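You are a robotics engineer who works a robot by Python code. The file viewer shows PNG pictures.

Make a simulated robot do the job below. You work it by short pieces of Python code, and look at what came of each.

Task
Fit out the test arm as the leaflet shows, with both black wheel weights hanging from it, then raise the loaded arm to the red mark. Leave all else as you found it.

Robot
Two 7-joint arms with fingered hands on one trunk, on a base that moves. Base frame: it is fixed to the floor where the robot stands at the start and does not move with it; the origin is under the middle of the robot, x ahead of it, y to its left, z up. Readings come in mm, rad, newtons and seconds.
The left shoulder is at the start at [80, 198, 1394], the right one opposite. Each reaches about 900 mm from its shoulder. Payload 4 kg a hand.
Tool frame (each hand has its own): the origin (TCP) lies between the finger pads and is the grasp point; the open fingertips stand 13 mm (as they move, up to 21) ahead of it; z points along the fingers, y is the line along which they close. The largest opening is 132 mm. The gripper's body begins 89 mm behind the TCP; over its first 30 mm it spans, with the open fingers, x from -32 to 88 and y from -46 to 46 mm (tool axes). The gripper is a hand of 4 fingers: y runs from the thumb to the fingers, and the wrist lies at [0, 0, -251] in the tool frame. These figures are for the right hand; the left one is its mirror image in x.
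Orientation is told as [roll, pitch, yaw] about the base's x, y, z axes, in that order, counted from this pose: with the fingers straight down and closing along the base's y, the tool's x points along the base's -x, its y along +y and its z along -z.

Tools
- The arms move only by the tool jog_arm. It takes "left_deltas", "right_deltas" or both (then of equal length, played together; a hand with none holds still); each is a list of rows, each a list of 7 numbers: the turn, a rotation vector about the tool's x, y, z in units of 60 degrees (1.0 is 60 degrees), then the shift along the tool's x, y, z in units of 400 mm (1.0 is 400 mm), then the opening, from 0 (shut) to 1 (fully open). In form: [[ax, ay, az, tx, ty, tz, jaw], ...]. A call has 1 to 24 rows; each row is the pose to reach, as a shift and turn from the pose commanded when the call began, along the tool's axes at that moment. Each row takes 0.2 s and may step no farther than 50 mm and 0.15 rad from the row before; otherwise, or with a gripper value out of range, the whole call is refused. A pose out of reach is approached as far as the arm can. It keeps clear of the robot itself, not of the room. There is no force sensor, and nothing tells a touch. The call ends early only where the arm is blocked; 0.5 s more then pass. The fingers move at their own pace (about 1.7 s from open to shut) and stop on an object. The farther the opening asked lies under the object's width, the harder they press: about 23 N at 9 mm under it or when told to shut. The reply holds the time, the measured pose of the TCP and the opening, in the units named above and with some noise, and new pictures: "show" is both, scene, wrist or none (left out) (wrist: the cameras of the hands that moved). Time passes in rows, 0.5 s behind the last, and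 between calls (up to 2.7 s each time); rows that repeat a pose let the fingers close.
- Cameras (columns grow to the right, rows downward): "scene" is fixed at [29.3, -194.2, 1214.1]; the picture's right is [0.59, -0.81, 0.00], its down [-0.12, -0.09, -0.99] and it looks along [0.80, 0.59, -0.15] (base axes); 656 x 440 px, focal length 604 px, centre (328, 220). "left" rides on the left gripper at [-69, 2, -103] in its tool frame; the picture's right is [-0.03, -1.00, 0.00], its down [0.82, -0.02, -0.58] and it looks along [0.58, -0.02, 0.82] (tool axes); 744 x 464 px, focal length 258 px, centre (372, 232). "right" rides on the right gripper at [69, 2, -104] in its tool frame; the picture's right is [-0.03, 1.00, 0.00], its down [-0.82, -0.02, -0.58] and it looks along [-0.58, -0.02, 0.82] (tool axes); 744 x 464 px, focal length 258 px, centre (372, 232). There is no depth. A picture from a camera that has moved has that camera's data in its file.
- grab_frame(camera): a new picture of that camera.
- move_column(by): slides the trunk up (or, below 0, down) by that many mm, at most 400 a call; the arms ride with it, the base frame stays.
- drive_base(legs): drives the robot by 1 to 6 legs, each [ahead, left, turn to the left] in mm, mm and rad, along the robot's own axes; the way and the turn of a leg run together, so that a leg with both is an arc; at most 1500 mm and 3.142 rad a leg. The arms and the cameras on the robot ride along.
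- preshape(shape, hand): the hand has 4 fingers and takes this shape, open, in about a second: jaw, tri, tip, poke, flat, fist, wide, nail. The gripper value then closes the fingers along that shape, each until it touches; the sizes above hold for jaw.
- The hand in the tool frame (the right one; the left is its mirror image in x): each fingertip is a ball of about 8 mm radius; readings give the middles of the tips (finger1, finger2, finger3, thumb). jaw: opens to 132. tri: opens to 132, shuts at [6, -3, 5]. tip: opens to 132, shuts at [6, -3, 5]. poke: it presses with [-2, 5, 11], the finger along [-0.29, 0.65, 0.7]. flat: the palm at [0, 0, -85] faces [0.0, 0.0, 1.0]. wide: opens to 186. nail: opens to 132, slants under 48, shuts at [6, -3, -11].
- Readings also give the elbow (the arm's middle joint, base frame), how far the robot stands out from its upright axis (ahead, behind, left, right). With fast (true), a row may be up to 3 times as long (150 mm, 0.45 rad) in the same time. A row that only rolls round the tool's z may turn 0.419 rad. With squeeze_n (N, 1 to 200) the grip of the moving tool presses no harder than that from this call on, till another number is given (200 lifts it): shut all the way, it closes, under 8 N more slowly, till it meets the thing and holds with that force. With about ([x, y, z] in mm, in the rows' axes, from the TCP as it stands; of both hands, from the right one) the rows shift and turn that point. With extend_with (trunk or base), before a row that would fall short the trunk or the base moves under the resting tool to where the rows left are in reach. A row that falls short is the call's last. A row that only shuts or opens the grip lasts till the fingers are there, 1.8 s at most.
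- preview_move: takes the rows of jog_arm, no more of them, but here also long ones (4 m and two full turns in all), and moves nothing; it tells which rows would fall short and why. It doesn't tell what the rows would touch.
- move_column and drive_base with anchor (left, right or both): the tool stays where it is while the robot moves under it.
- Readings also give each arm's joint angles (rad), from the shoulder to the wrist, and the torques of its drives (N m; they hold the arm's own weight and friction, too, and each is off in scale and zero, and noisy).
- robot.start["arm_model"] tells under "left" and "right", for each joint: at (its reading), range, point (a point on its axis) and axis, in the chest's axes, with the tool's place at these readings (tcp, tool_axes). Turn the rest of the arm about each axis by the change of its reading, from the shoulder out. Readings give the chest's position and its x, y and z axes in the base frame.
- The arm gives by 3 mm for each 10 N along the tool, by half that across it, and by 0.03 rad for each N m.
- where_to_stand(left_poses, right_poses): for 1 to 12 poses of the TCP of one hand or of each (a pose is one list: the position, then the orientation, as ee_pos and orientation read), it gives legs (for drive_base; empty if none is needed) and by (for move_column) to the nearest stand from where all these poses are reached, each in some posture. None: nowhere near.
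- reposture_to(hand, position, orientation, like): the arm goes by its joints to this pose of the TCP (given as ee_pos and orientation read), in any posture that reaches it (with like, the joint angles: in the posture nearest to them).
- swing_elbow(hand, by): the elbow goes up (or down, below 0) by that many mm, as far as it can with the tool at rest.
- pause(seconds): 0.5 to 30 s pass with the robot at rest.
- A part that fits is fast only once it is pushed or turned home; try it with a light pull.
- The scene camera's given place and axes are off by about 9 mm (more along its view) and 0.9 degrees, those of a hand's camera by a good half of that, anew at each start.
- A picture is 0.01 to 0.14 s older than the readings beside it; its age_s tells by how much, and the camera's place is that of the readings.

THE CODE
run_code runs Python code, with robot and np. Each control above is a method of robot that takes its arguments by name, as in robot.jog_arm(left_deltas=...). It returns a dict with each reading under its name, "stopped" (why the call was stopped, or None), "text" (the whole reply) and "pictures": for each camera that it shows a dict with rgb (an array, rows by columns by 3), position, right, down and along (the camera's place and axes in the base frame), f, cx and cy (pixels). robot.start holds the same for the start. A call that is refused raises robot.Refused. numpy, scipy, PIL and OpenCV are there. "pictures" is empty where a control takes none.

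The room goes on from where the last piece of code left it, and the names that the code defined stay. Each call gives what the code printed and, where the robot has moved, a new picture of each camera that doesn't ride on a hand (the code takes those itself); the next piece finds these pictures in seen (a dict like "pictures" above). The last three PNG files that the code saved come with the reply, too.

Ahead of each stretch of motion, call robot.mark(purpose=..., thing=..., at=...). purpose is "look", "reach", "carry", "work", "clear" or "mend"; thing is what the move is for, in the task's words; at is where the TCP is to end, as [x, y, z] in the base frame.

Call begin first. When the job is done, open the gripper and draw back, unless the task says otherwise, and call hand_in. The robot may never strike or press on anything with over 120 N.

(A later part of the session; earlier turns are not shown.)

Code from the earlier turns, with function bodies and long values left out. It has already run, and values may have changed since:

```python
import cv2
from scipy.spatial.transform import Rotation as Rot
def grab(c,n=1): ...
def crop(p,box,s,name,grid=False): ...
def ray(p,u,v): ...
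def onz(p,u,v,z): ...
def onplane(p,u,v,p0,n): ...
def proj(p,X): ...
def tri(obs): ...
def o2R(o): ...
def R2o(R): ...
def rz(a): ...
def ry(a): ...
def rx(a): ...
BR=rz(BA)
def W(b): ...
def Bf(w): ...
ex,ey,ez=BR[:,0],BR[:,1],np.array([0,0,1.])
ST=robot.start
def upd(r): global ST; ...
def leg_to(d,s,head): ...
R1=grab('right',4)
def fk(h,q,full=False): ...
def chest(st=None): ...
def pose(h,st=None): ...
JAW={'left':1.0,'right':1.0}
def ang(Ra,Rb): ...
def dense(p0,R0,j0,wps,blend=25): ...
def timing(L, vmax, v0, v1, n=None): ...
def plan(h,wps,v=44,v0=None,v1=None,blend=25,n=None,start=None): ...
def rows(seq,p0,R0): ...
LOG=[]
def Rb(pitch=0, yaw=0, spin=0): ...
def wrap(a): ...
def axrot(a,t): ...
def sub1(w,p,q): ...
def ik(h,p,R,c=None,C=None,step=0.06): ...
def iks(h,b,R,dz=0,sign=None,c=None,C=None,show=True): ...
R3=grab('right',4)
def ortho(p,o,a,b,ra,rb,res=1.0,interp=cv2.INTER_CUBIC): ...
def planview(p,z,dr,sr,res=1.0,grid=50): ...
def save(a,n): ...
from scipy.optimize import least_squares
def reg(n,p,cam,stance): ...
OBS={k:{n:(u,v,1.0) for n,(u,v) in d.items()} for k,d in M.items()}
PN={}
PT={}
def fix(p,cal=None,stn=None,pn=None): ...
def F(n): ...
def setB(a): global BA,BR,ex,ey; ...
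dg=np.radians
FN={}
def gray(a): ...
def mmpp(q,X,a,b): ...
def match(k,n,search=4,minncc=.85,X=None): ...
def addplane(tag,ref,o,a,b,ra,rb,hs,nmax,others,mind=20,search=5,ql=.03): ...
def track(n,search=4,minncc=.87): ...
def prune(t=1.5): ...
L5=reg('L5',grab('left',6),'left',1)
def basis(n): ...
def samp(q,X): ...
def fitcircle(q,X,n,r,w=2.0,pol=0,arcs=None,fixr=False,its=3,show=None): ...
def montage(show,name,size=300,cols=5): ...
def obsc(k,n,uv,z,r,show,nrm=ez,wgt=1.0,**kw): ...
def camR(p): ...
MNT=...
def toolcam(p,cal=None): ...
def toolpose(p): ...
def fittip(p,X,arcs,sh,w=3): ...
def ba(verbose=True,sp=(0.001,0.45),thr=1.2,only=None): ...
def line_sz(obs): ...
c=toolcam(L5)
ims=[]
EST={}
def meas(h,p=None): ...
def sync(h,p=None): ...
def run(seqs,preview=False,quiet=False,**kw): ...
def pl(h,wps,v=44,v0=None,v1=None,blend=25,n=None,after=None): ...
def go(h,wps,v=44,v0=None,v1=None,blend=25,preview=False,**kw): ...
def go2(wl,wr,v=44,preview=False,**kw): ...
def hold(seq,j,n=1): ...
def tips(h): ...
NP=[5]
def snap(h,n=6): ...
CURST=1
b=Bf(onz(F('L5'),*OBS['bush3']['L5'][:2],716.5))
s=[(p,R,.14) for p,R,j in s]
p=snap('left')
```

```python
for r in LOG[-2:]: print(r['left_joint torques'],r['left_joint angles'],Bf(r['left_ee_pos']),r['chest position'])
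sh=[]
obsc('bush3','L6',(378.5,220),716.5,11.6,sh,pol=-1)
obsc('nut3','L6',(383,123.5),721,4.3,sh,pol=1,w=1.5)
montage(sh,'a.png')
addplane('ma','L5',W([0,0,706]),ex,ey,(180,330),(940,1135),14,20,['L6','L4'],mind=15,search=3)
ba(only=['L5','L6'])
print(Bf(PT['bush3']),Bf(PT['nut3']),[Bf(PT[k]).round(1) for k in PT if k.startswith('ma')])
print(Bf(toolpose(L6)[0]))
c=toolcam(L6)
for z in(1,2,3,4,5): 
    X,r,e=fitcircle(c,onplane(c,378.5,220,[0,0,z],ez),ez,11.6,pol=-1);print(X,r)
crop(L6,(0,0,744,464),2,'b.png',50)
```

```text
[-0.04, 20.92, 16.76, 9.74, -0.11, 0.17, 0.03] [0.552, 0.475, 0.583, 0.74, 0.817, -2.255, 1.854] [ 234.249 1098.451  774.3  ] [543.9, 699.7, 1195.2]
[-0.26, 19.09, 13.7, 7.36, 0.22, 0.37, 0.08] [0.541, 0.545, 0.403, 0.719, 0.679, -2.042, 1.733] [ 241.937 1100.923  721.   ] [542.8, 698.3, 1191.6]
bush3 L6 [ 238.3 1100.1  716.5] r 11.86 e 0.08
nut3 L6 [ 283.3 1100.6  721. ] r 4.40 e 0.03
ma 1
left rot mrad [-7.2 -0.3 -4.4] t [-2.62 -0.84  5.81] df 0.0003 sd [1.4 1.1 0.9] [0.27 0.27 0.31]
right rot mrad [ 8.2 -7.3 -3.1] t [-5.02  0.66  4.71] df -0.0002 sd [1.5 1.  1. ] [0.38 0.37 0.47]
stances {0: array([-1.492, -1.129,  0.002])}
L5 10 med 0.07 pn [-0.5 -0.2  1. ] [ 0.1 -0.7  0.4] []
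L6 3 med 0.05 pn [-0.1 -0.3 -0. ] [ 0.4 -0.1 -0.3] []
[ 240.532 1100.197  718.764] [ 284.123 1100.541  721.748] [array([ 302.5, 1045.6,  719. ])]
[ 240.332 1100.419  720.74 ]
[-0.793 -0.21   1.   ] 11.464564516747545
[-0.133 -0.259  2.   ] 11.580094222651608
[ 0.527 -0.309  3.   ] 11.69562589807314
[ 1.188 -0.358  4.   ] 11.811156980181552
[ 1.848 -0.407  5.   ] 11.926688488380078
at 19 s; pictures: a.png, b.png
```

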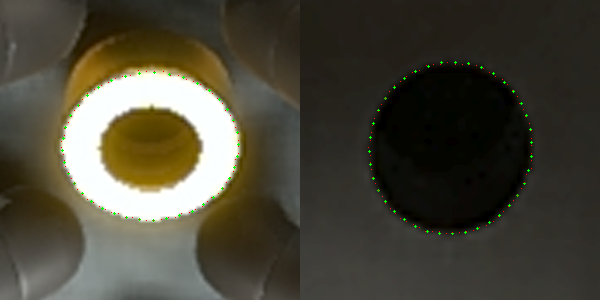

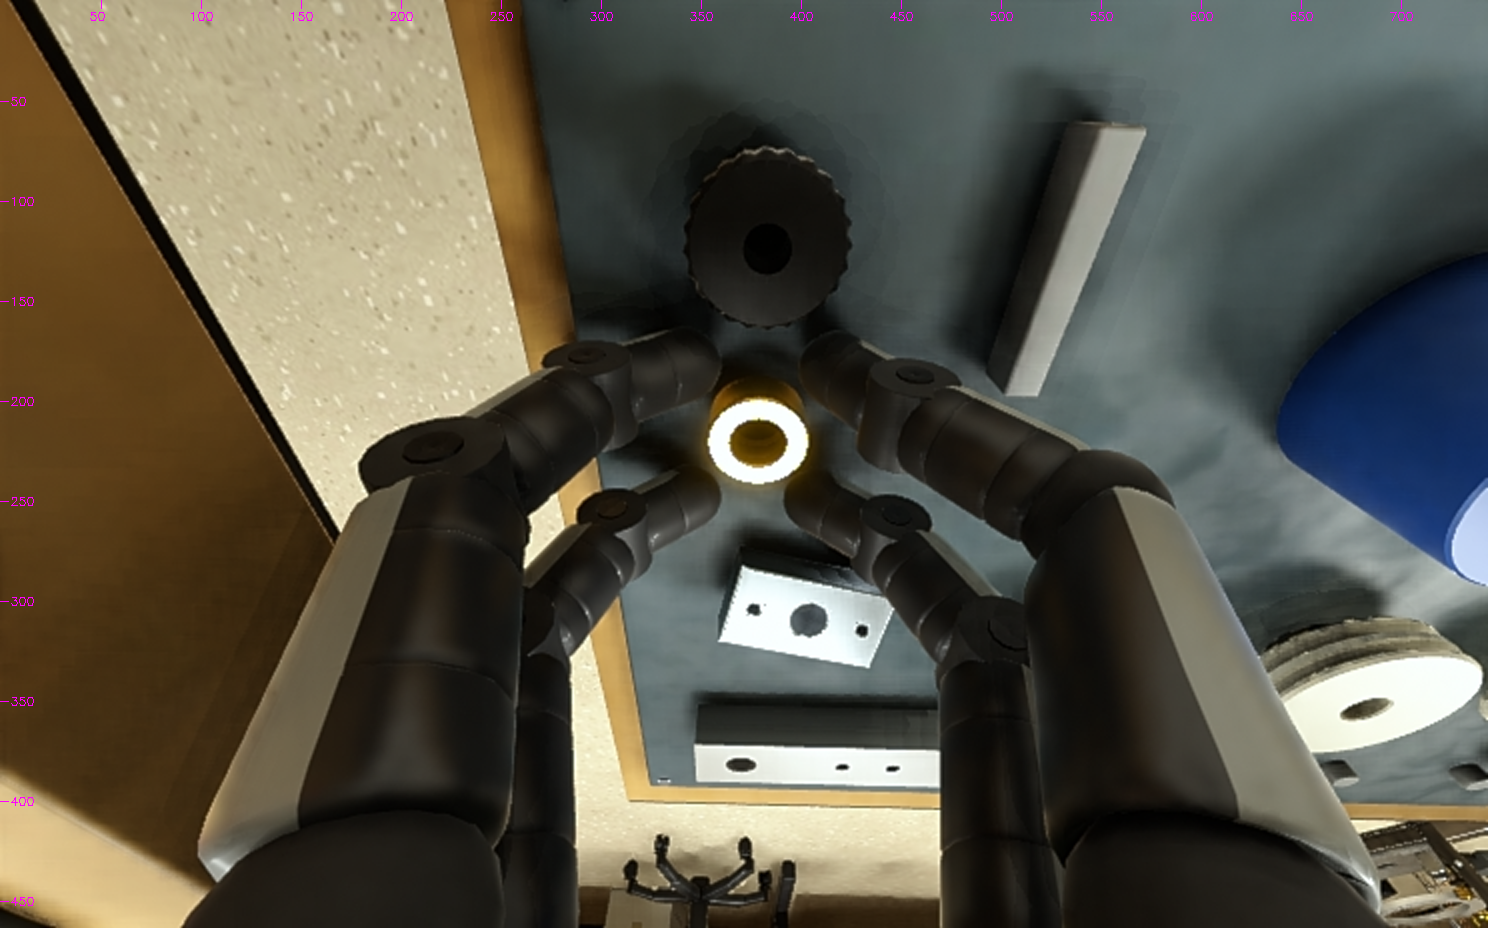

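```python
p0,R0_=EST['left']
s=[(p0+[0,0,2.8],R0_,.14),(p0+[0,0,2.8],R0_,0),(p0+[0,0,2.8],R0_,0),(p0+[0,0,2.8],R0_,0)]
run({'left':s});tips('left')
robot.mark(purpose='carry',thing='brass bush',at=W([290,503,1031]).tolist())
go('left',[(W([238,1096,765]),Rb(0),0)],v=14,v0=5,v1=10);tips('left')
p=snap('left');crop(p,(290,140,470,290),7,'a.png',20)
```

```text
left at [ 242.7 1100.9  721.5] err [2.7 0.6 1.2] rot [ 9. -5.  1.] grip 0.0 q [ 0.54  0.54  0.41  0.72  0.68 -2.05  1.74] t 20.4
left tips [[-18.4, 7.2, 6.2], [18.2, 6.5, 6.3], [17.7, -7.8, 6.0], [-17.3, -6.1, 6.1]] w 0.0
left at [ 237.7 1095.4  765.3] err [-0.3 -0.6  0.3] rot [ 8. -1. -0.] grip 0.0 q [ 0.54  0.48  0.56  0.75  0.78 -2.22  1.85] t 21.8
left tips [[-16.7, 5.7, 5.3], [17.7, 3.8, 4.9], [17.4, -5.5, 5.4], [-18.7, -4.4, 4.9]] w 0.0
pic L7
at 22 s; pictures: scene, a.png
```

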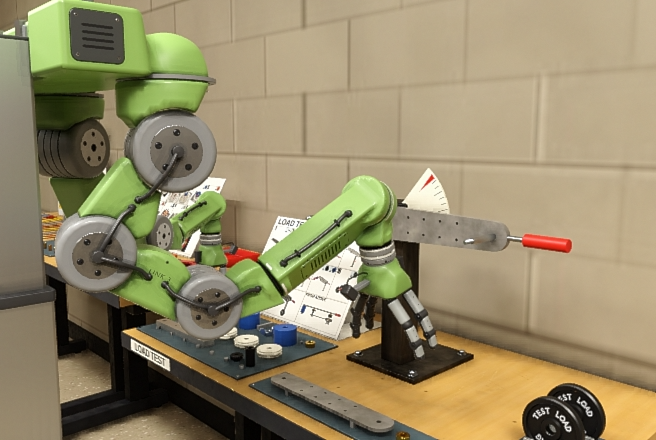

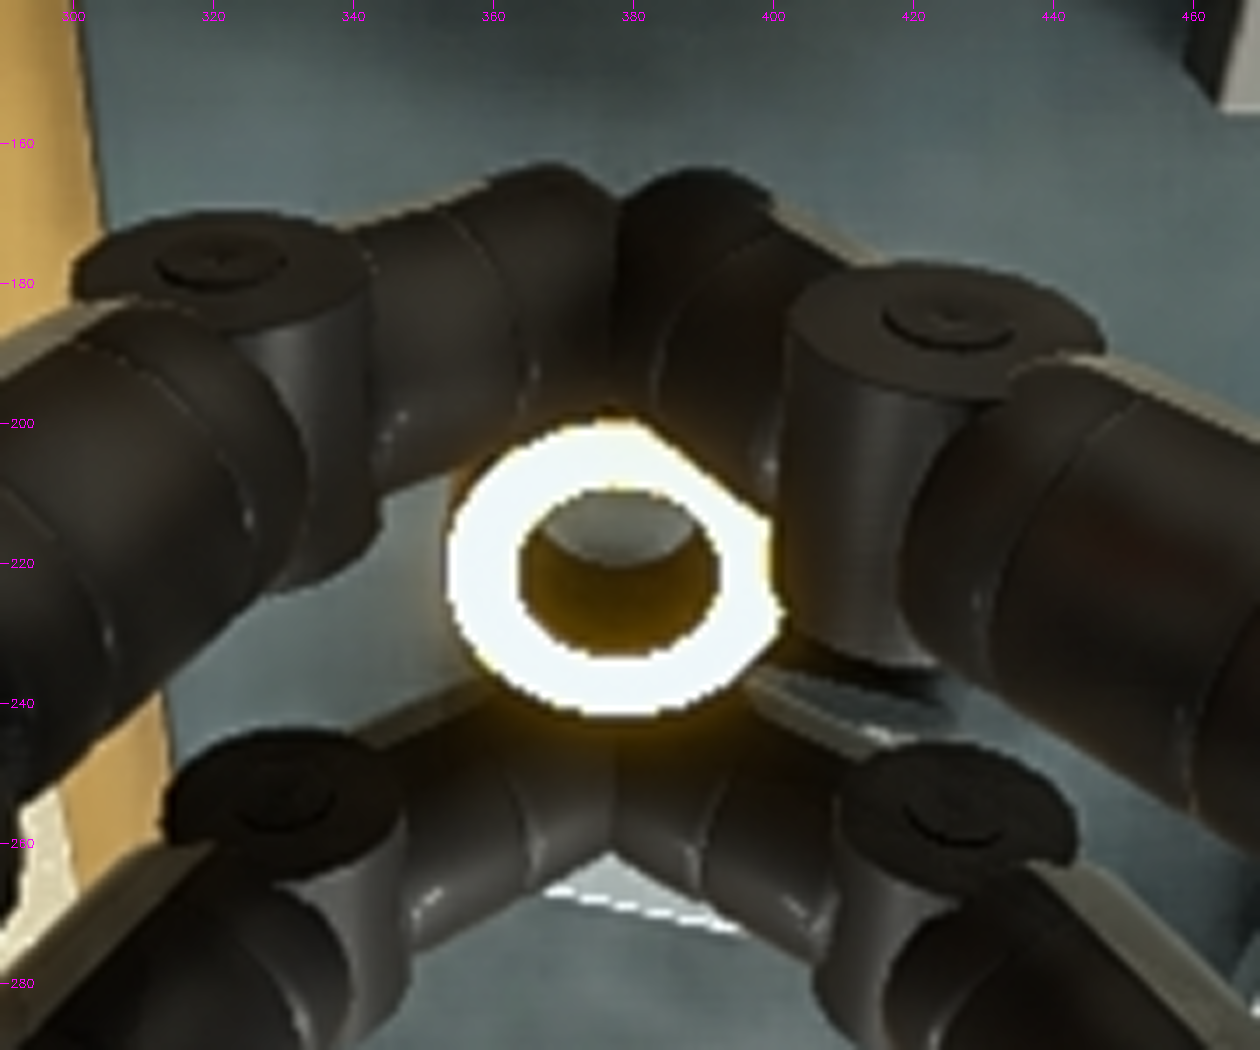

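```python
H=np.pi/2
for b in [(170,620,1031),(170,503,1031),(290,503,1031),(170,673,1031),(290,673,1031)]:
    for sp in(0,-.5,.5): iks('left',b,Rb(H,0,sp))
print()
for b in [(78,262,720),(80,120,720),(154,724,730),(154,812,730),(271,712,720),(78,440,730)]:
    for sp in(0,np.pi): iks('right',b,Rb(0,0,sp),sign=-1)
for b in [(170,243,1031),(290,243,1031),(170,503,1031),(170,243,826),(240,243,826)]:
    for sp in(0,np.pi): iks('right',b,Rb(H,0,sp),sign=-1)
print(ST['right_joint angles'])
```

```text
left (170, 620, 1031) n 6 f 1.98..2.28 [-0.89 -0.39  0.52  2.09 -0.79 -1.25  2.72  2.22  0.28]
left (170, 620, 1031) n 5 f 1.86..2.10 [-0.89 -0.89  1.25  1.61 -0.96 -1.14 -2.83  1.98  0.17]
left (170, 620, 1031) n 8 f 1.86..2.28 [-0.89 -0.54  0.74  1.95 -0.83 -1.22  2.27  2.16  0.61]
left (170, 503, 1031) n 3 f 2.10..2.22 [-1.09  0.05  0.25  1.92 -0.87 -1.43  2.85  2.22  0.15]
left (170, 503, 1031) n 8 f 1.80..2.22 [-1.09 -0.47  1.2   1.25 -0.99 -1.36 -2.71  1.98  0.29]
left (170, 503, 1031) n 8 f 1.80..2.22 [-1.09  0.05  0.25  1.92 -0.87 -1.43  2.35  2.22  0.64]
left (290, 503, 1031) n 5 f 1.92..2.16 [-0.84  0.34  0.04  1.78 -0.8  -1.17  2.74  2.16  0.27]
left (290, 503, 1031) n 7 f 1.74..2.10 [-0.84 -0.25  1.31  0.81 -1.05 -1.04 -2.74  1.86  0.26]
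left (290, 503, 1031) n 8 f 1.74..2.16 [-0.84  0.11  0.5   1.5  -0.85 -1.14  2.29  2.1   0.71]
left (170, 673, 1031) n 7 f 1.92..2.28 [-0.74 -0.64  0.69  2.11 -0.75 -1.08  2.66  2.16  0.34]
left (170, 673, 1031) n 2 f 1.92..1.98 [-0.74 -1.    1.18  1.8  -0.91 -0.98 -2.94  1.98  0.06]
left (170, 673, 1031) n 7 f 1.92..2.28 [-0.74 -0.64  0.69  2.11 -0.75 -1.08  2.16  2.16  0.46]
left (290, 673, 1031) n 9 f 1.86..2.28 [-0.48 -0.17  0.45  1.94 -0.49 -0.93  2.38  2.22  0.62]
left (290, 673, 1031) n 5 f 2.10..2.28 [-0.48  0.09 -0.03  2.22 -0.43 -0.98  2.84  2.28  0.16]
left (290, 673, 1031) n 9 f 1.86..2.28 [-0.48 -0.33  0.71  1.77 -0.54 -0.87  1.92  2.16  0.79]

right (78, 262, 720) n 8 f 1.62..2.04 [ 0.45 -0.47  1.16  1.1   0.82 -2.26 -1.23  1.8   0.5 ]
right (78, 262, 720) n 8 f 1.62..2.04 [ 0.45 -0.47  1.16  1.1   0.82 -2.26  1.91  1.8   0.5 ]
right (80, 120, 720) n 8 f 1.50..1.92 [ 0.74 -0.08  1.02  0.8   0.75 -2.16 -1.57  1.74  0.64]
right (80, 120, 720) n 8 f 1.50..1.92 [ 0.74 -0.08  1.02  0.8   0.75 -2.16  1.57  1.74  0.64]
right (154, 724, 730) n 7 f 1.50..1.86 [-0.65  0.19  0.8   0.75  0.75 -2.16 -0.18  1.74  0.7 ]
right (154, 724, 730) n 5 f 1.50..1.74 [-0.65  0.13  1.2   0.23  0.61 -1.9   2.81  1.56  0.19]
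right (154, 812, 730) n 5 f 1.50..1.74 [-0.78  0.56  0.4   0.72  0.7  -2.07 -0.11  1.68  0.68]
right (154, 812, 730) n 3 f 1.50..1.62 [-0.78  0.5   0.81  0.18  0.57 -1.81  2.9   1.5   0.1 ]
right (271, 712, 720) n 5 f 1.38..1.56 [-0.52  0.84  0.22  0.44  0.57 -1.81 -0.5   1.5   0.41]
right (271, 712, 720) n 5 f 1.38..1.56 [-0.52  0.84  0.22  0.44  0.57 -1.81  2.64  1.5   0.36]
right (78, 440, 730) n 7 f 1.68..2.04 [-0.05 -0.6   1.14  1.32  0.89 -2.37 -0.65  1.86  0.5 ]
right (78, 440, 730) n 7 f 1.68..2.04 [-0.05 -0.6   1.14  1.32  0.89 -2.37  2.49  1.86  0.5 ]
right (170, 243, 1031) n 8 f 1.86..2.28 [ 0.82 -0.56  0.74  1.98  1.42 -1.15 -2.1   2.16  0.58]
right (170, 243, 1031) n 8 f 1.86..2.28 [ 0.82 -0.56  0.74  1.98  1.42 -1.15  1.05  2.16  0.58]
right (290, 243, 1031) n 7 f 1.86..2.22 [ 0.56 -0.22  0.65  1.73  1.11 -0.93 -2.01  2.16  0.84]
right (290, 243, 1031) n 7 f 1.86..2.22 [ 0.56 -0.22  0.65  1.73  1.11 -0.93  1.13  2.16  0.84]
right (170, 503, 1031) n 5 f 1.98..2.22 [-0.44 -0.82  0.75  2.17 -0.52 -0.77 -0.76  2.1   0.33]
right (170, 503, 1031) n 5 f 1.98..2.22 [-0.44 -0.82  0.75  2.17 -0.52 -0.77  2.38  2.1   0.33]
right (170, 243, 826) n 4 f 1.14..1.56 [ 0.82 -0.38  0.21  1.73  1.84 -0.98 -2.9   1.56  0.11]
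right (170, 243, 826) n 8 f 1.14..1.56 [ 0.82 -0.38  0.21  1.73  1.84 -0.98  0.25  1.56  0.67]
right (240, 243, 826) n 5 f 1.14..1.56 [ 0.65 -0.73  1.49  0.45  2.23 -0.87  2.81  1.2   0.17]
right (240, 243, 826) n 8 f 1.14..1.56 [ 0.65 -0.29  0.33  1.52  1.78 -0.77  0.18  1.56  0.78]
[0.3, -0.663, 1.478, 1.326, 2.295, 2.426, 0.37]
at 22 s; pictures: none, as the robot has not moved
```

```python
wl=[(W([215,1040,850]),Rb(dg(15),0,.1),0),(W([170,820,980]),Rb(dg(65),0,.35),0),(W([165,610,1031]),Rb(H,0,.5),0)]
wr=[(W([78,255,790]),Rb(0,dg(3)),.4)]
go2(wl,wr,preview=True)
robot.mark(purpose='carry',thing='brass bush',at=W([290,503,1031]).tolist())
go2(wl,wr);tips('left');tips('right')
pL=snap('left');pR=snap('right');crop(pL,(0,0,744,464),2,'a.png',50);crop(pR,(0,0,744,464),2,'b.png',50)
```

```text
16 rows: every row is in reach
left at [ 164.3  608.2 1026.7] err [-0.7 -1.8 -4.3] rot [ 5.  4. -3.] grip 0.0 q [-0.94 -0.36  0.48  2.1  -0.8  -1.29  2.24] t 26.1
right at [ 78.9 254.  789.2] err [ 0.9 -1.  -0.8] rot [-1. -5. -4.] grip 51.5 q [ 0.47 -0.56  1.46  1.    2.2   2.44  0.09] t 26.1
left tips [[-18.0, 6.2, 4.8], [17.7, 3.8, 4.9], [18.0, -6.6, 4.9], [-18.7, -4.4, 4.9]] w 0.0
right tips [[17.6, 34.0, 5.5], [-17.7, 34.1, 5.3], [-17.7, -34.5, 4.4], [17.0, -34.0, 5.5]] w 51.5
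pic L8
pic R9
at 26 s; pictures: scene, a.png, b.png
```

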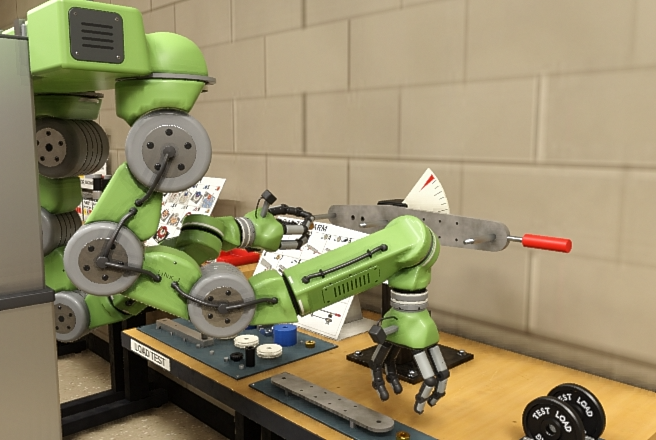

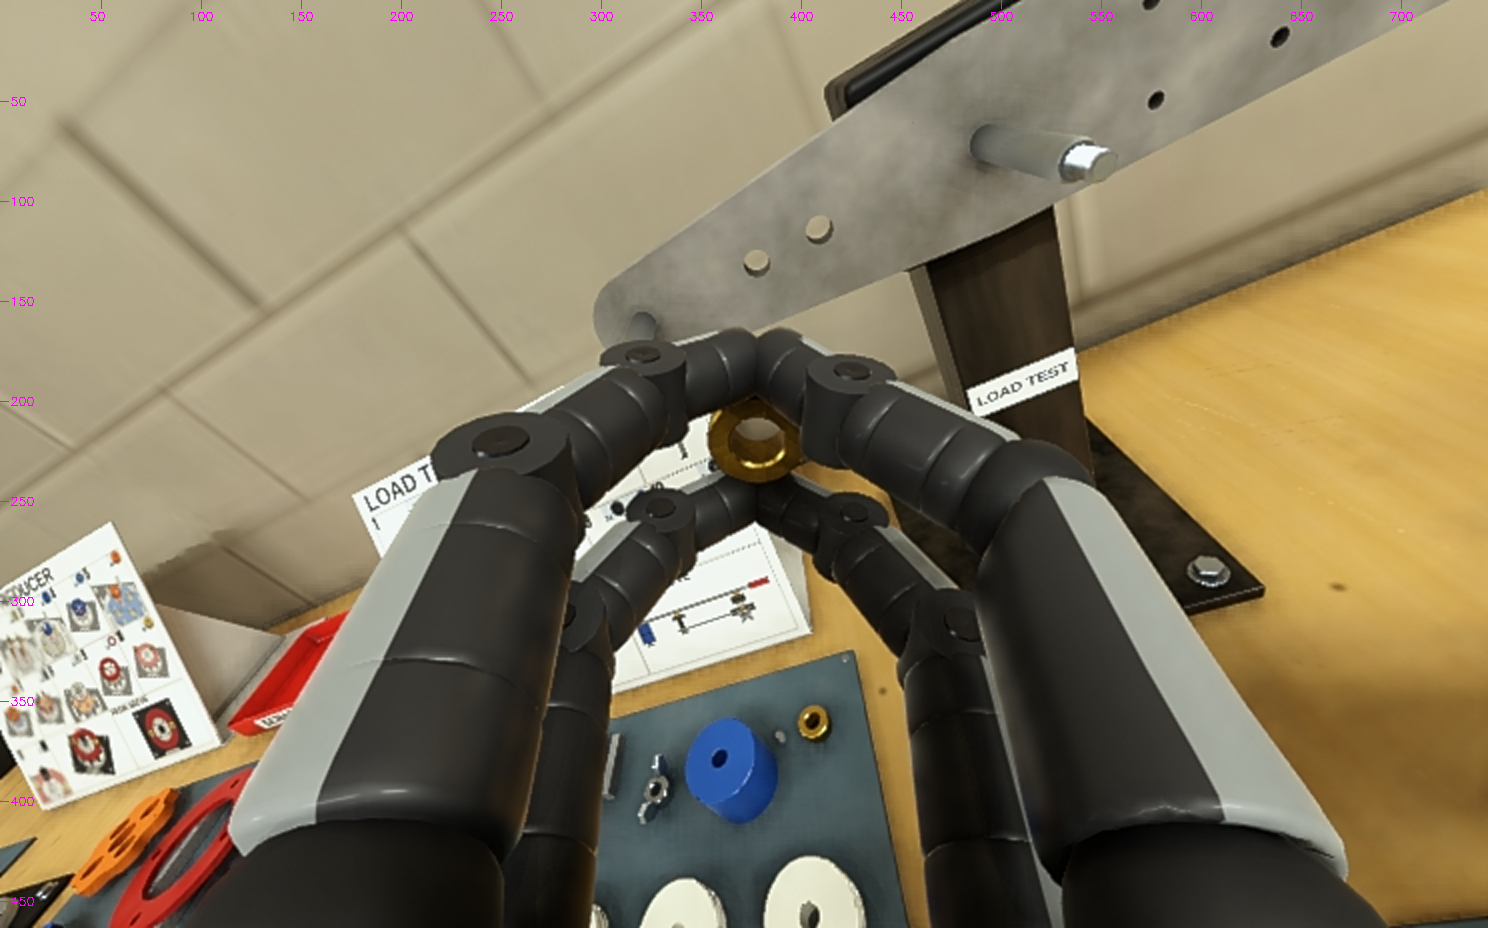

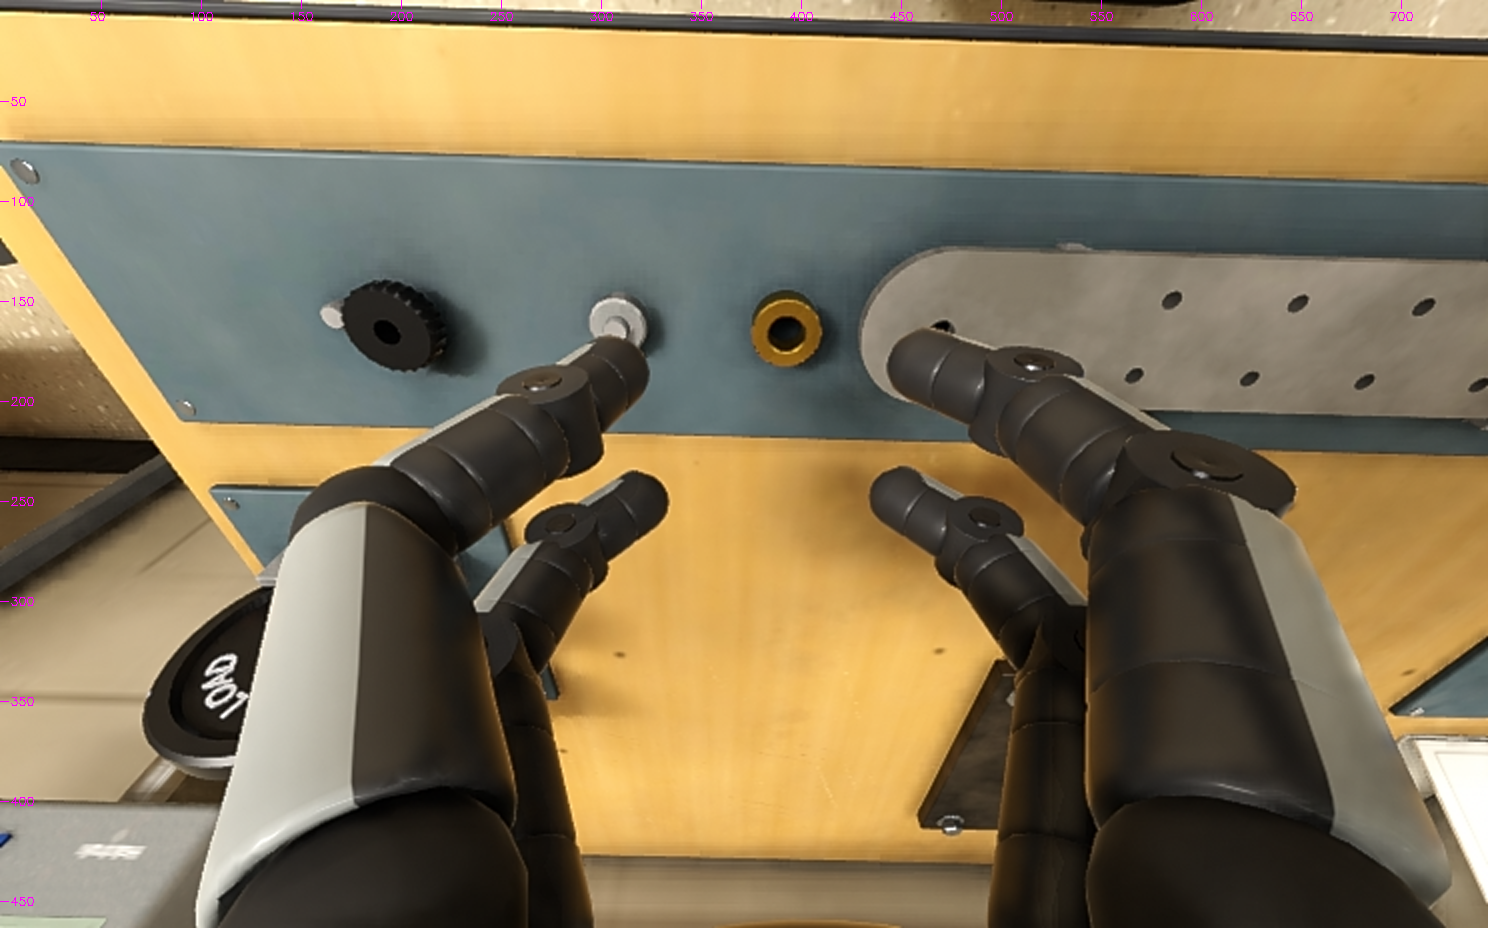

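```python
for k,ref,hs in [('spA','R3',9),('spB','R3',9),('spC','R3',9),('spD','R3',9),('spE','R2',9),('spF','R1',9),('spG','R2',12),('m2BR','R1',9),('m2FR','L1',9),('m1FL','L1',9),('m1BL','L1',9),('m1BR','R3',7),('wFL','R3',8),('wFR','R3',8),('wBL','R1',9),('m2FL','L1',8)]:
    FN[k]=(ex,ey,hs,ref)
HOLES={}
s1=Bf(PT['h1b'])[1];zc=1031.2;dA=303.0
for i in range(4):
    for t,dz in(('b',-16),('t',16)): HOLES[f'h{i+1}{t}']=(np.array([dA,s1-40*i,zc+dz]),3.0)
HOLES['hbig1']=(np.array([dA,s1+130,zc]),5.0);HOLES['hbig2']=(np.array([dA,s1+160,zc]),5.0)
def holes(n,sh=None,w=2.0,verbose=False):
    q=F(n);c=0
    for k,(b,r) in HOLES.items():
        X=PT[k] if k in PT else W(b);u=proj(q,X)
        if (X-q['position'])@q['along']<30 or not(8<u[0]<q['rgb'].shape[1]-8 and 8<u[1]<q['rgb'].shape[0]-8): continue
        if mmpp(q,X,ey,ez)[1]>r*.8: continue
        rim=samp(q,X+(r+2.5)*(np.cos(np.arange(12)*.52)[:,None]*ey+np.sin(np.arange(12)*.52)[:,None]*ez)).mean(1)
        if rim.min()<70 or rim.std()>16: continue
        try: s_=[];Y,rr,e=fitcircle(q,X,ex,r,w=w,pol=0,show=s_,its=4)
        except Exception: continue
        ins=samp(q,Y+(r*.6)*(np.cos(np.arange(12)*.52)[:,None]*ey+np.sin(np.arange(12)*.52)[:,None]*ez))
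        ok=abs(rr-r)<.45 and e<.15 and np.linalg.norm(Y-X)<3.5 and abs(ins.mean(1)-rim.mean()).max()>15
        if verbose: print(n,k,(BR.T@(Y-X)).round(1),round(rr,2),round(e,2),ok)
        if ok:
            OBS.setdefault(k,{})[n]=(*proj(q,Y),.7);c+=1
            if k not in PT: PT[k]=X
            if sh is not None: sh+=s_
    return c
sh=[]
for n in('L8','R2','R1'): holes(n,sh,verbose=True)
montage(sh,'a.png',160,8)
print(track('L8',5),track('R9',5))
for n in('R0','R1','R2','R3','L1','L5'): track(n,2.5)
addplane('pl','R9',W([0,0,722.5]),ex,ey,(50,102),(300,520),8,14,['R3','L1'],mind=20,search=3)
sh=[]
obsc('bush1','R9',(393,166),716,11.6,sh,pol=-1);obsc('bush1','R3',(285.5,31),716,11.6,sh,pol=-1)
obsc('nut1','R9',(193.5,166),719,4.3,sh,pol=1);obsc('nut1','R3',(96,45),719,4.3,sh,pol=1)
obsc('blue2','L8',(359.5,379),745.6,6.5,sh,pol=1,w=3);obsc('blue2','R1',(480.3,45),745.6,6.5,sh,pol=1,w=3);obsc('blue2','R2',(667.3,118.8),745.6,6.5,sh,pol=1,w=3)
montage(sh,'b.png',200,7)
ba(False);prune();ba(only=['L8','R9','R1','R2','R3'])
for k in PT:
    if k[0]=='h' or k[:2] in('pl','bu','nu','bl'): print(k,Bf(PT[k]).round(1),list(OBS[k]))
```

```text
L8 h1b [ 0.   0.7 -1.6] 2.77 0.05 True
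L8 h2b [ 0.   0.6 -1.4] 2.83 0.06 True
L8 hbig1 [ 0.   0.6 -0.3] 4.57 0.18 False
L8 hbig2 [0.  0.  0.3] 4.59 0.23 False
R2 h1b [ 0.  -0.1 -0.3] 2.73 0.09 True
R2 h1t [ 0.  -0.2 -0.2] 2.64 0.05 True
R2 h2b [ 0.  -0.1 -0.2] 2.64 0.05 True
R2 h2t [-0.  -0.3 -0.2] 2.69 0.07 True
R2 h3b [ 0.  -0.3 -0.1] 2.67 0.09 True
R2 h3t [-0.  -0.3 -0.1] 2.73 0.05 True
R2 h4b [-0.  -0.1 -0.3] 2.72 0.05 True
R2 h4t [ 0.   0.  -0.7] 2.69 0.11 True
R1 hbig1 [ 0.  -0.1 -0. ] 5.61 0.18 False
R1 hbig2 [-0.  -0.2 -0.5] 5.74 0.16 False
15 3
pl 3
bush1 R9 [ 78.8 261.6 716. ] r 12.08 e 0.07
bush1 R3 [ 78.2 262.4 716. ] r 11.85 e 0.08
nut1 R9 [ 80.6 124.  719. ] r 4.35 e 0.05
nut1 R3 [ 79.9 125.2 719. ] r 4.32 e 0.06
blue2 L8 [244.3 777.2 745.6] r 6.17 e 0.15
blue2 R1 [244.9 776.9 745.6] r 6.56 e 0.17
blue2 R2 [245.6 777.7 745.6] r 6.56 e 0.18
left rot mrad [-6.2  0.2 -4.8] t [-2.74 -0.79  5.79] df 0.0002 sd [1.1 0.9 0.8] [0.25 0.25 0.3 ]
right rot mrad [ 7.5 -7.  -3.5] t [-4.96  0.49  4.94] df -0.0003 sd [1.3 0.9 0.8] [0.35 0.34 0.42]
stances {0: array([-0.383, -0.838,  0.001])}
L8 18 med 0.13 pn [ 0.1 -0.3 -0.5] [-0.1 -0.2  0.7] []
R9 8 med 0.09 pn [ 0.6 -0.1  0.6] [-0.   0.5 -0.2] []
R1 110 med 0.08 pn [-0.4 -0.2 -0.5] [0.  0.3 0.4] []
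R2 87 med 0.10 pn [-0.4  0.1 -0.4] [-0.1 -0.6 -0.5] []
R3 28 med 0.09 pn [ 1.4 -1.   0.9] [-0.   0.3  0.7] []
blue1 [257.3 944.6 745.9] ['R1', 'L2', 'L3', 'S', 'L5']
blue2 [245.2 776.8 746.1] ['R1', 'R2', 'S', 'L8']
h1b [ 303.4  443.3 1014.5] ['R2', 'R1', 'S', 'L8']
h2b [ 303.3  403.3 1014.5] ['R2', 'R1', 'S', 'L8']
h3b [ 303.4  363.3 1014.5] ['R2', 'R1', 'S']
h4b [ 303.1  323.1 1014.6] ['R2', 'R1', 'S']
h1t [ 303.4  443.3 1046.5] ['R2', 'R1', 'S']
h2t [ 303.3  403.3 1046.4] ['R2', 'R1', 'S']
h3t [ 303.4  363.3 1046.4] ['R2', 'R1']
hbig1 [ 303.3  573.4 1031.1] ['R1', 'S']
hbig2 [ 303.6  603.2 1030.4] ['R1', 'S']
bush1 [ 78.6 262.3 715.9] ['R0', 'R3', 'R9']
bush3 [ 240.6 1100.2  718.6] ['L5', 'R1', 'L6']
hang0 [  91.8 1100.2  723. ] ['L5', 'L1']
hang1 [  91.7 1060.3  722.6] ['L5', 'L1']
hang2 [  91.8 1040.3  722.9] ['L5', 'L1']
nut3 [ 284.2 1100.6  721.6] ['L5', 'R1', 'L6']
h4t [ 303.   323.3 1047.2] ['R2']
pl1 [ 86.5 382.7 724.6] ['R9', 'R3']
pl3 [ 87.  422.2 724.8] ['R9', 'R3']
pl6 [ 86.3 462.1 725. ] ['R9', 'R3']
nut1 [ 80.4 125.2 719. ] ['R9', 'R3']
at 26 s; pictures: a.png, b.png
```

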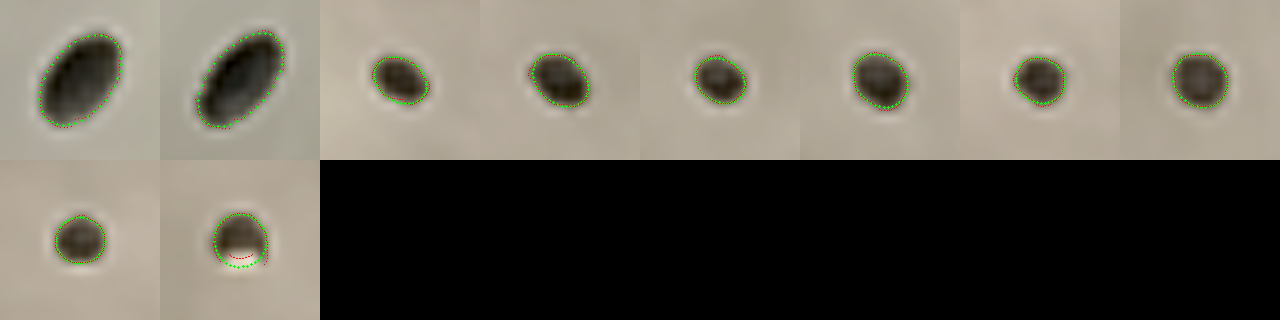

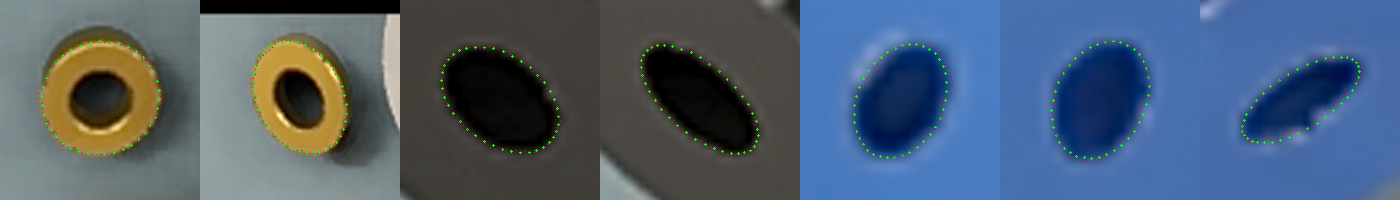

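```python
for k in HOLES: HOLES[k]=(HOLES[k][0],2.75 if k[1]!='b' else 4.55)
OBS.pop('h4t');PT.pop('h4t')
def pinview(n,s,z,d0=195,d1=312,res=.12,half=11,marks=()):
    """unrolled view along the pin: columns = d, rows = offset across the line of sight"""
    q=F(n) if isinstance(n,str) else n;o=W([0,s,z]);v=o-q['position'];v-=ex*(v@ex);v/=np.linalg.norm(v);c=np.cross(ex,v)
    im=ortho(q,o,ex,c,(d0,d1),(-half,half),res).copy()
    for r,col in((6,(0,255,0)),(4,(255,255,0)),(0,(255,0,0))):
        for sg in(1,-1):
            for x in range(0,im.shape[1],24): cv2.line(im,(x,int((half+sg*r)/res)),(x+2,int((half+sg*r)/res)),col,1)
    for d in range(int(np.ceil(d0/10))*10,int(d1),10):
        X=int((d-d0)/res);cv2.line(im,(X,0),(X,6),(255,0,255),1);cv2.putText(im,str(d),(X-12,17),0,.35,(255,0,255),1)
    print(n if isinstance(n,str) else '', 'down in strip =',(BR.T@c).round(2))
    return im
save(np.vstack([pinview('R1',503.3,1030.5,185),pinview('L8',503.3,1030.5,185),pinview('R2',243.3,1030.5,185),pinview('R1',673.3,1030.5,185),pinview('S',673.3,1030.5,185),pinview('S',243.3,1030.5,185)]),'a.png')
crop(R1,(155,0,215,55),14,'b.png');crop(L8,(475,50,570,100),14,'c.png',10)
```

```text
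R1 down in strip = [ 0.    0.86 -0.51]
L8 down in strip = [-0.   0.6 -0.8]
R2 down in strip = [-0.   0.8 -0.6]
R1 down in strip = [-0.    0.96  0.27]
S down in strip = [0.   0.18 0.98]
S down in strip = [-0.    0.3   0.95]
at 26 s; pictures: a.png, b.png, c.png
```

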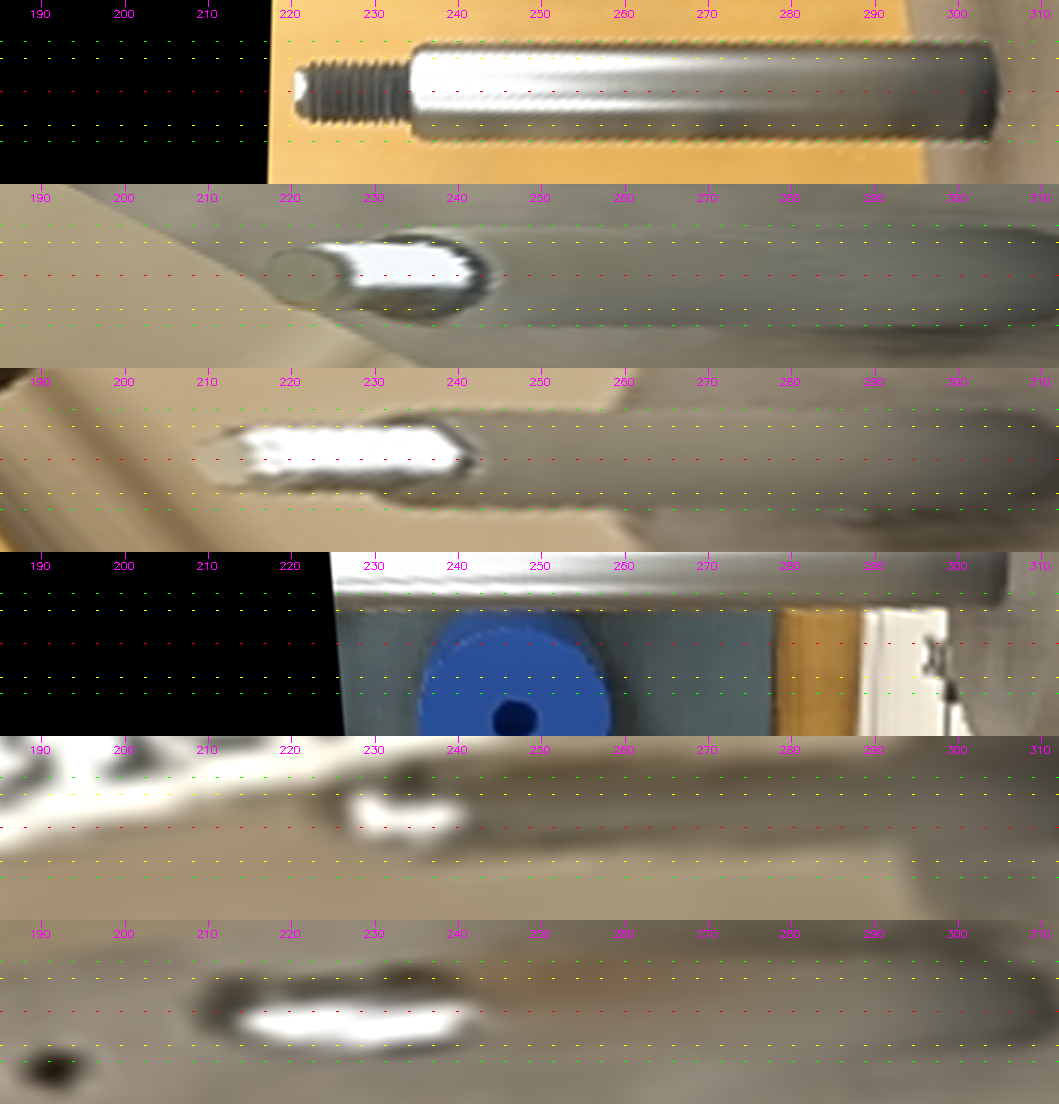

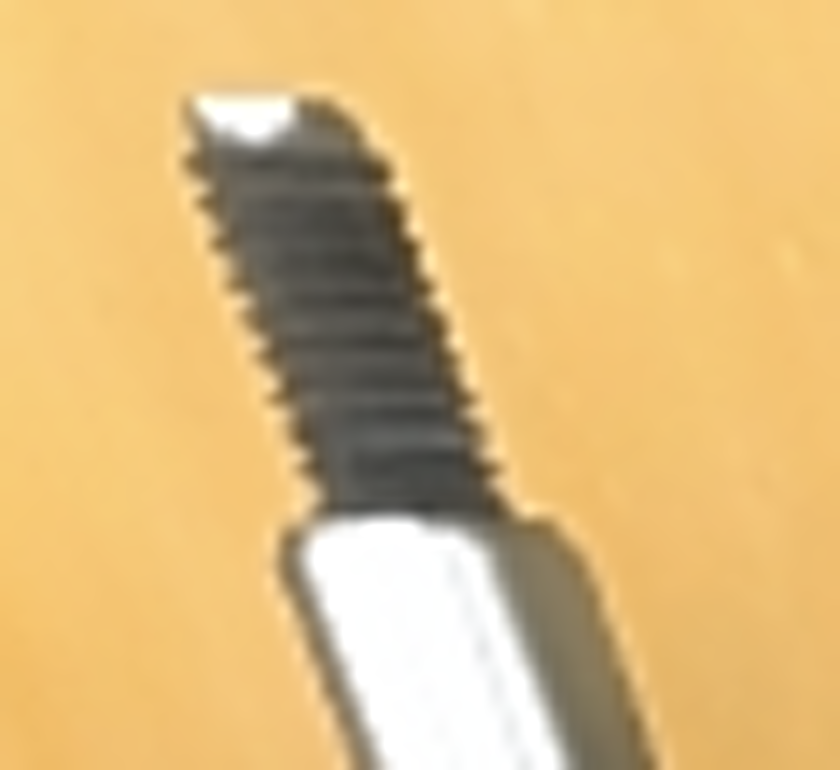

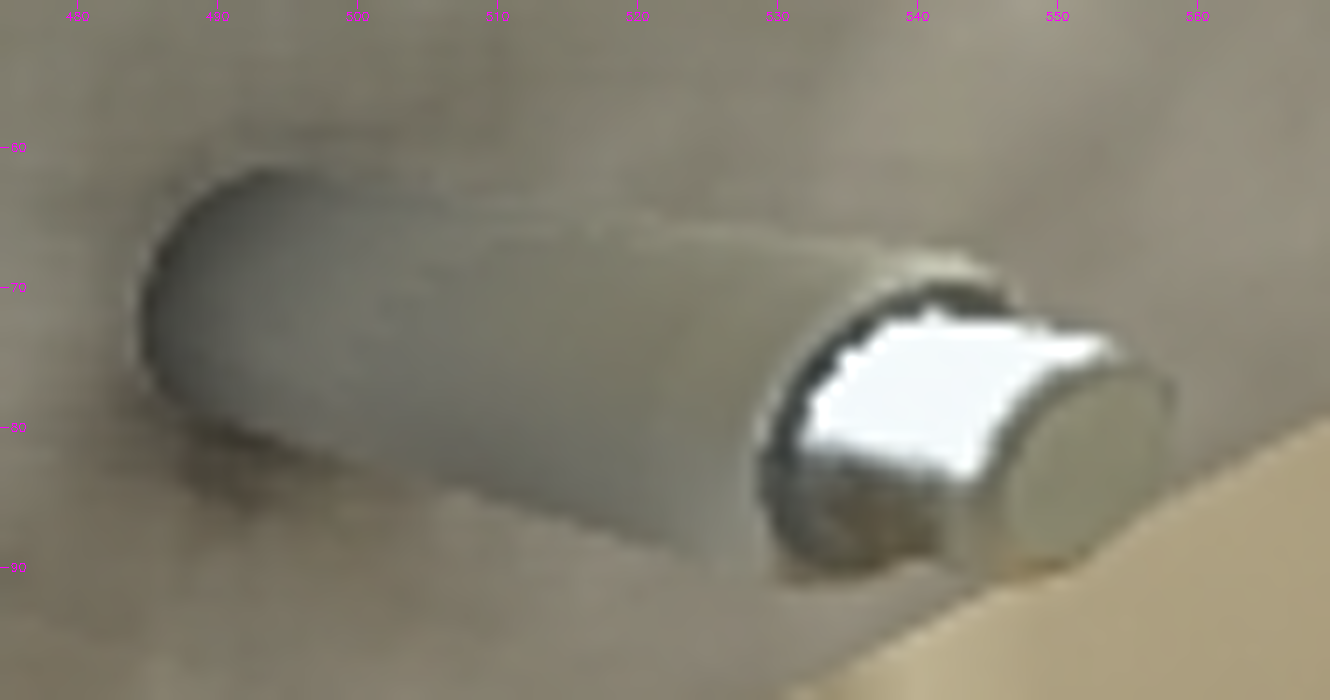

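```python
PIV=np.array([503.3,1030.5]);TIP=np.array([243.3,1030.5]);TAIL=np.array([663.3,1030.5])
addplane('ar','L8',W([303.3,0,0]),ey,ez,(400,650),(1005,1056),9,25,['R2'],mind=14,search=2.5,ql=.005)
c=toolcam(L7);sh=[]
X,r,e=fitcircle(c,onplane(c,378,221,[0,0,2],ez),ez,11.6,pol=-1,arcs=[(20,270)],show=sh);print(X,r)
c=toolcam(L8);X,r,e=fitcircle(c,onplane(c,378,221,[0,0,2],ez),ez,11.6,pol=0,arcs=[(20,200)],show=sh,w=1.2);print(X,r)
montage(sh,'b.png')
sync('left',L8)
RL=Rb(H,0,.5)
wl=[(W([180,515,1030.5]),RL,0),(W([200,*PIV]),RL,0)]
go('left',wl,v=36,v1=6,blend=15,preview=True)
go('left',wl,v=36,v1=6,blend=15)
p=snap('left',10);crop(p,(0,0,744,464),2,'a.png',50)
```

```text
ar 1
[-0.112  0.012  2.   ] 11.677876995904782
[-0.92  -0.161  2.   ] 11.873405912949272
sync left [-1.  -2.  -3.7] [ 5.6  4.1 -1.3]
6 rows: every row is in reach
left at [ 199.9  503.2 1031.6] err [-0.1 -0.1  1.1] rot [-1. -2.  0.] grip 0.0 q [-1.02 -0.02  0.44  1.76 -0.87 -1.35  2.34] t 27.8
pic L10
at 28 s; pictures: scene, b.png, a.png
```

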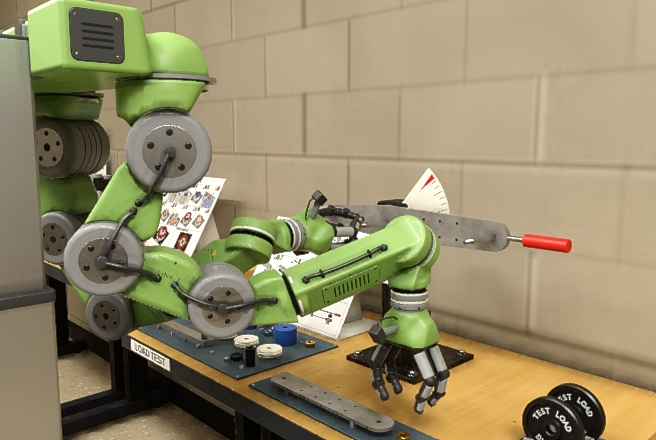

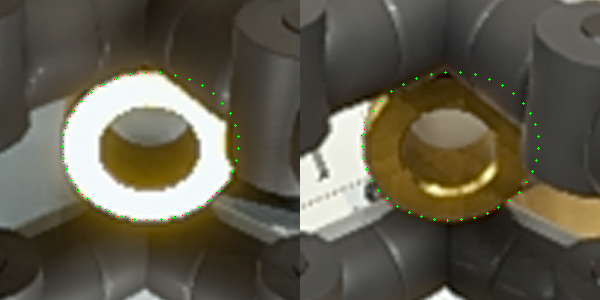

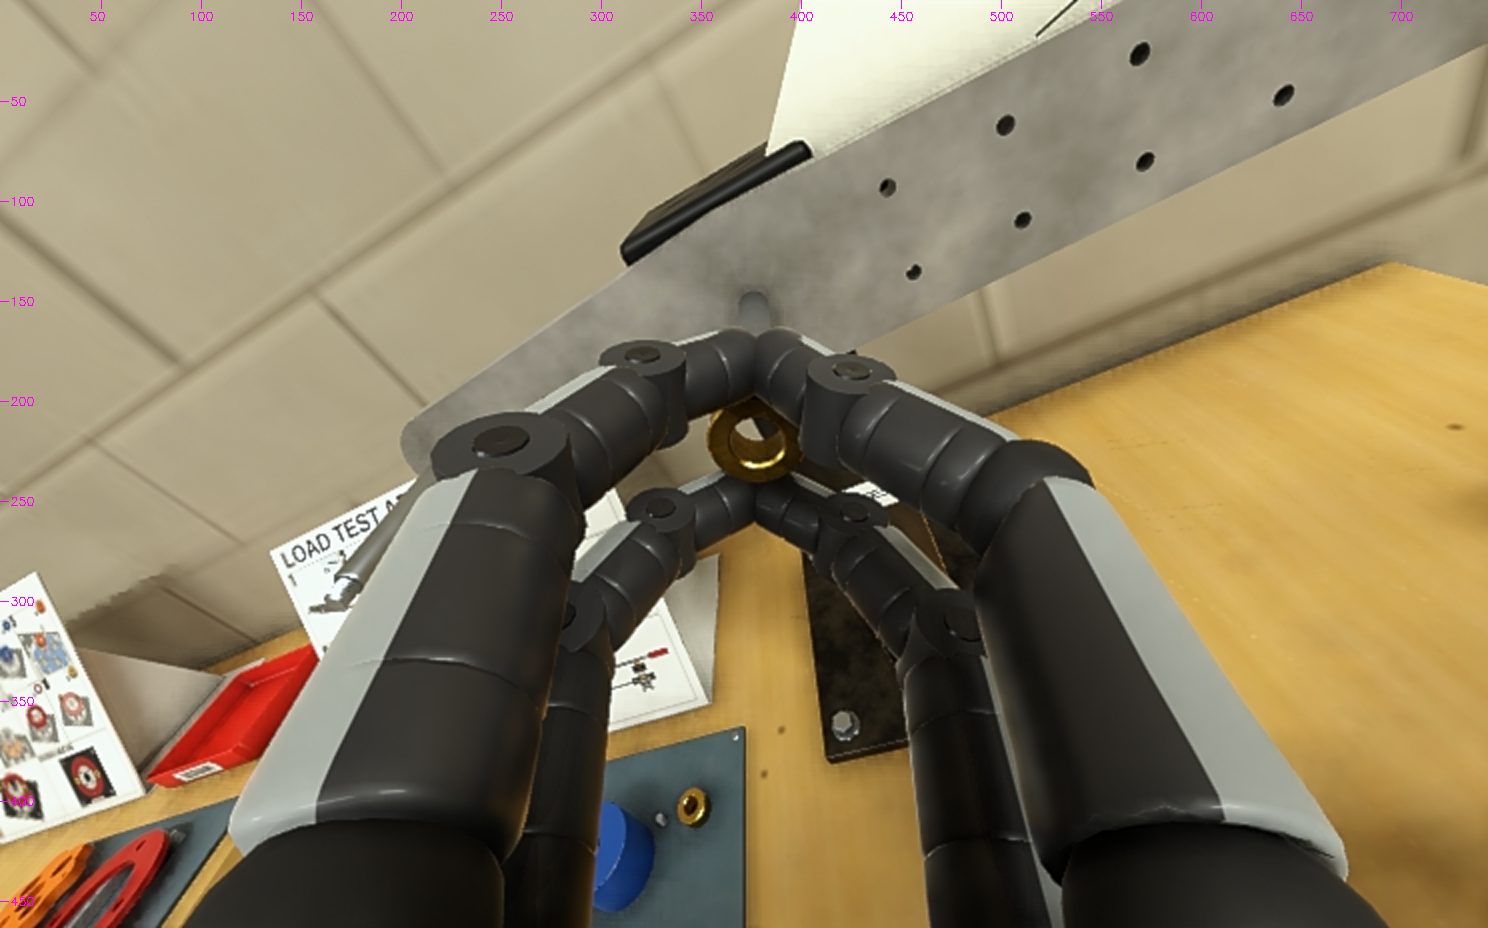

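```python
def locate(p,verbose=True,hw=2.0,doholes=True):
    n=p['name'];a=track(n,5);b=holes(n,w=hw) if doholes else 0
    ba(False);a=track(n,2);b=holes(n,w=1.2) if doholes else 0;prune();ba(False)
    if n not in PN: print('no landmarks');return
    ks=[k for k in OBS if n in OBS[k] and k in PT and len(OBS[k])>1];q=F(n);e=np.array([np.linalg.norm(proj(q,PT[k])-OBS[k][n][:2]) for k in ks])
    if verbose: print(n,'tracked',a,'holes',b,'med %.2f max %.2f'%(np.median(e),e.max()),'pn',(PN[n][:3]*1e3).round(1),PN[n][3:].round(1),[k for k,x in zip(ks,e) if x>.8])
def armpins():
    global PIV,TIP,TAIL,dA
    ks=[k for k in HOLES if k in PT and k[1]!='b' and len(OBS[k])>1]
    loc=np.array([[-60-40*(int(k[1])-1),16 if k[2]=='t' else -16] for k in ks],float);B=np.array([Bf(PT[k]) for k in ks])
    f=lambda x:(x[:2]+loc@np.array([[np.cos(x[2]),np.sin(x[2])],[-np.sin(x[2]),np.cos(x[2])]])-B[:,1:]).ravel()
    x=least_squares(f,[503,1030,0],loss='soft_l1',f_scale=.1).x;u=np.array([np.cos(x[2]),np.sin(x[2])])
    PIV=x[:2];TIP=PIV-260*u;TAIL=PIV+160*u;dA=B[:,0].mean();print('PIV',PIV.round(2),'TIP',TIP.round(2),'TAIL',TAIL.round(2),'d',dA.round(2),'tilt',x[2].round(4),'dslope',np.polyfit(B[:,1],B[:,0],1)[0].round(4))
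def offs(p,Xt,pin):
    t,R=toolpose(p);b=Bf(t+R@np.array(Xt,float));print('part at',b.round(2),'off pin (s,z)',(b[1:]-pin).round(2),'axis',(BR.T@R[:,2]).round(4));return b
locate(L10);armpins();offs(L10,[0,0,7],PIV)
save(np.vstack([pinview('L10',*PIV,185,330),pinview('L10',*TAIL,185,330),pinview('R1',*TAIL,185,330),pinview('R1',*PIV,185,330),pinview('L8',*PIV,185,330)]),'a.png')
```

```text
L10 tracked 10 holes 7 med 0.10 max 0.16 pn [ 0.9 -1.2 -1. ] [ 0.4 -0.2  0.1] []
PIV [ 503.36 1030.48] TIP [ 243.36 1030.62] TAIL [ 663.36 1030.4 ] d 303.18 tilt -0.0005 dslope 0.0013
part at [ 206.67  503.25 1031.92] off pin (s,z) [-0.11  1.44] axis [ 1.    -0.     0.002]
L10 down in strip = [-0.    0.91  0.41]
L10 down in strip = [0.   0.31 0.95]
R1 down in strip = [0.   0.97 0.22]
R1 down in strip = [-0.    0.86 -0.51]
L8 down in strip = [-0.   0.6 -0.8]
at 28 s; pictures: a.png
```

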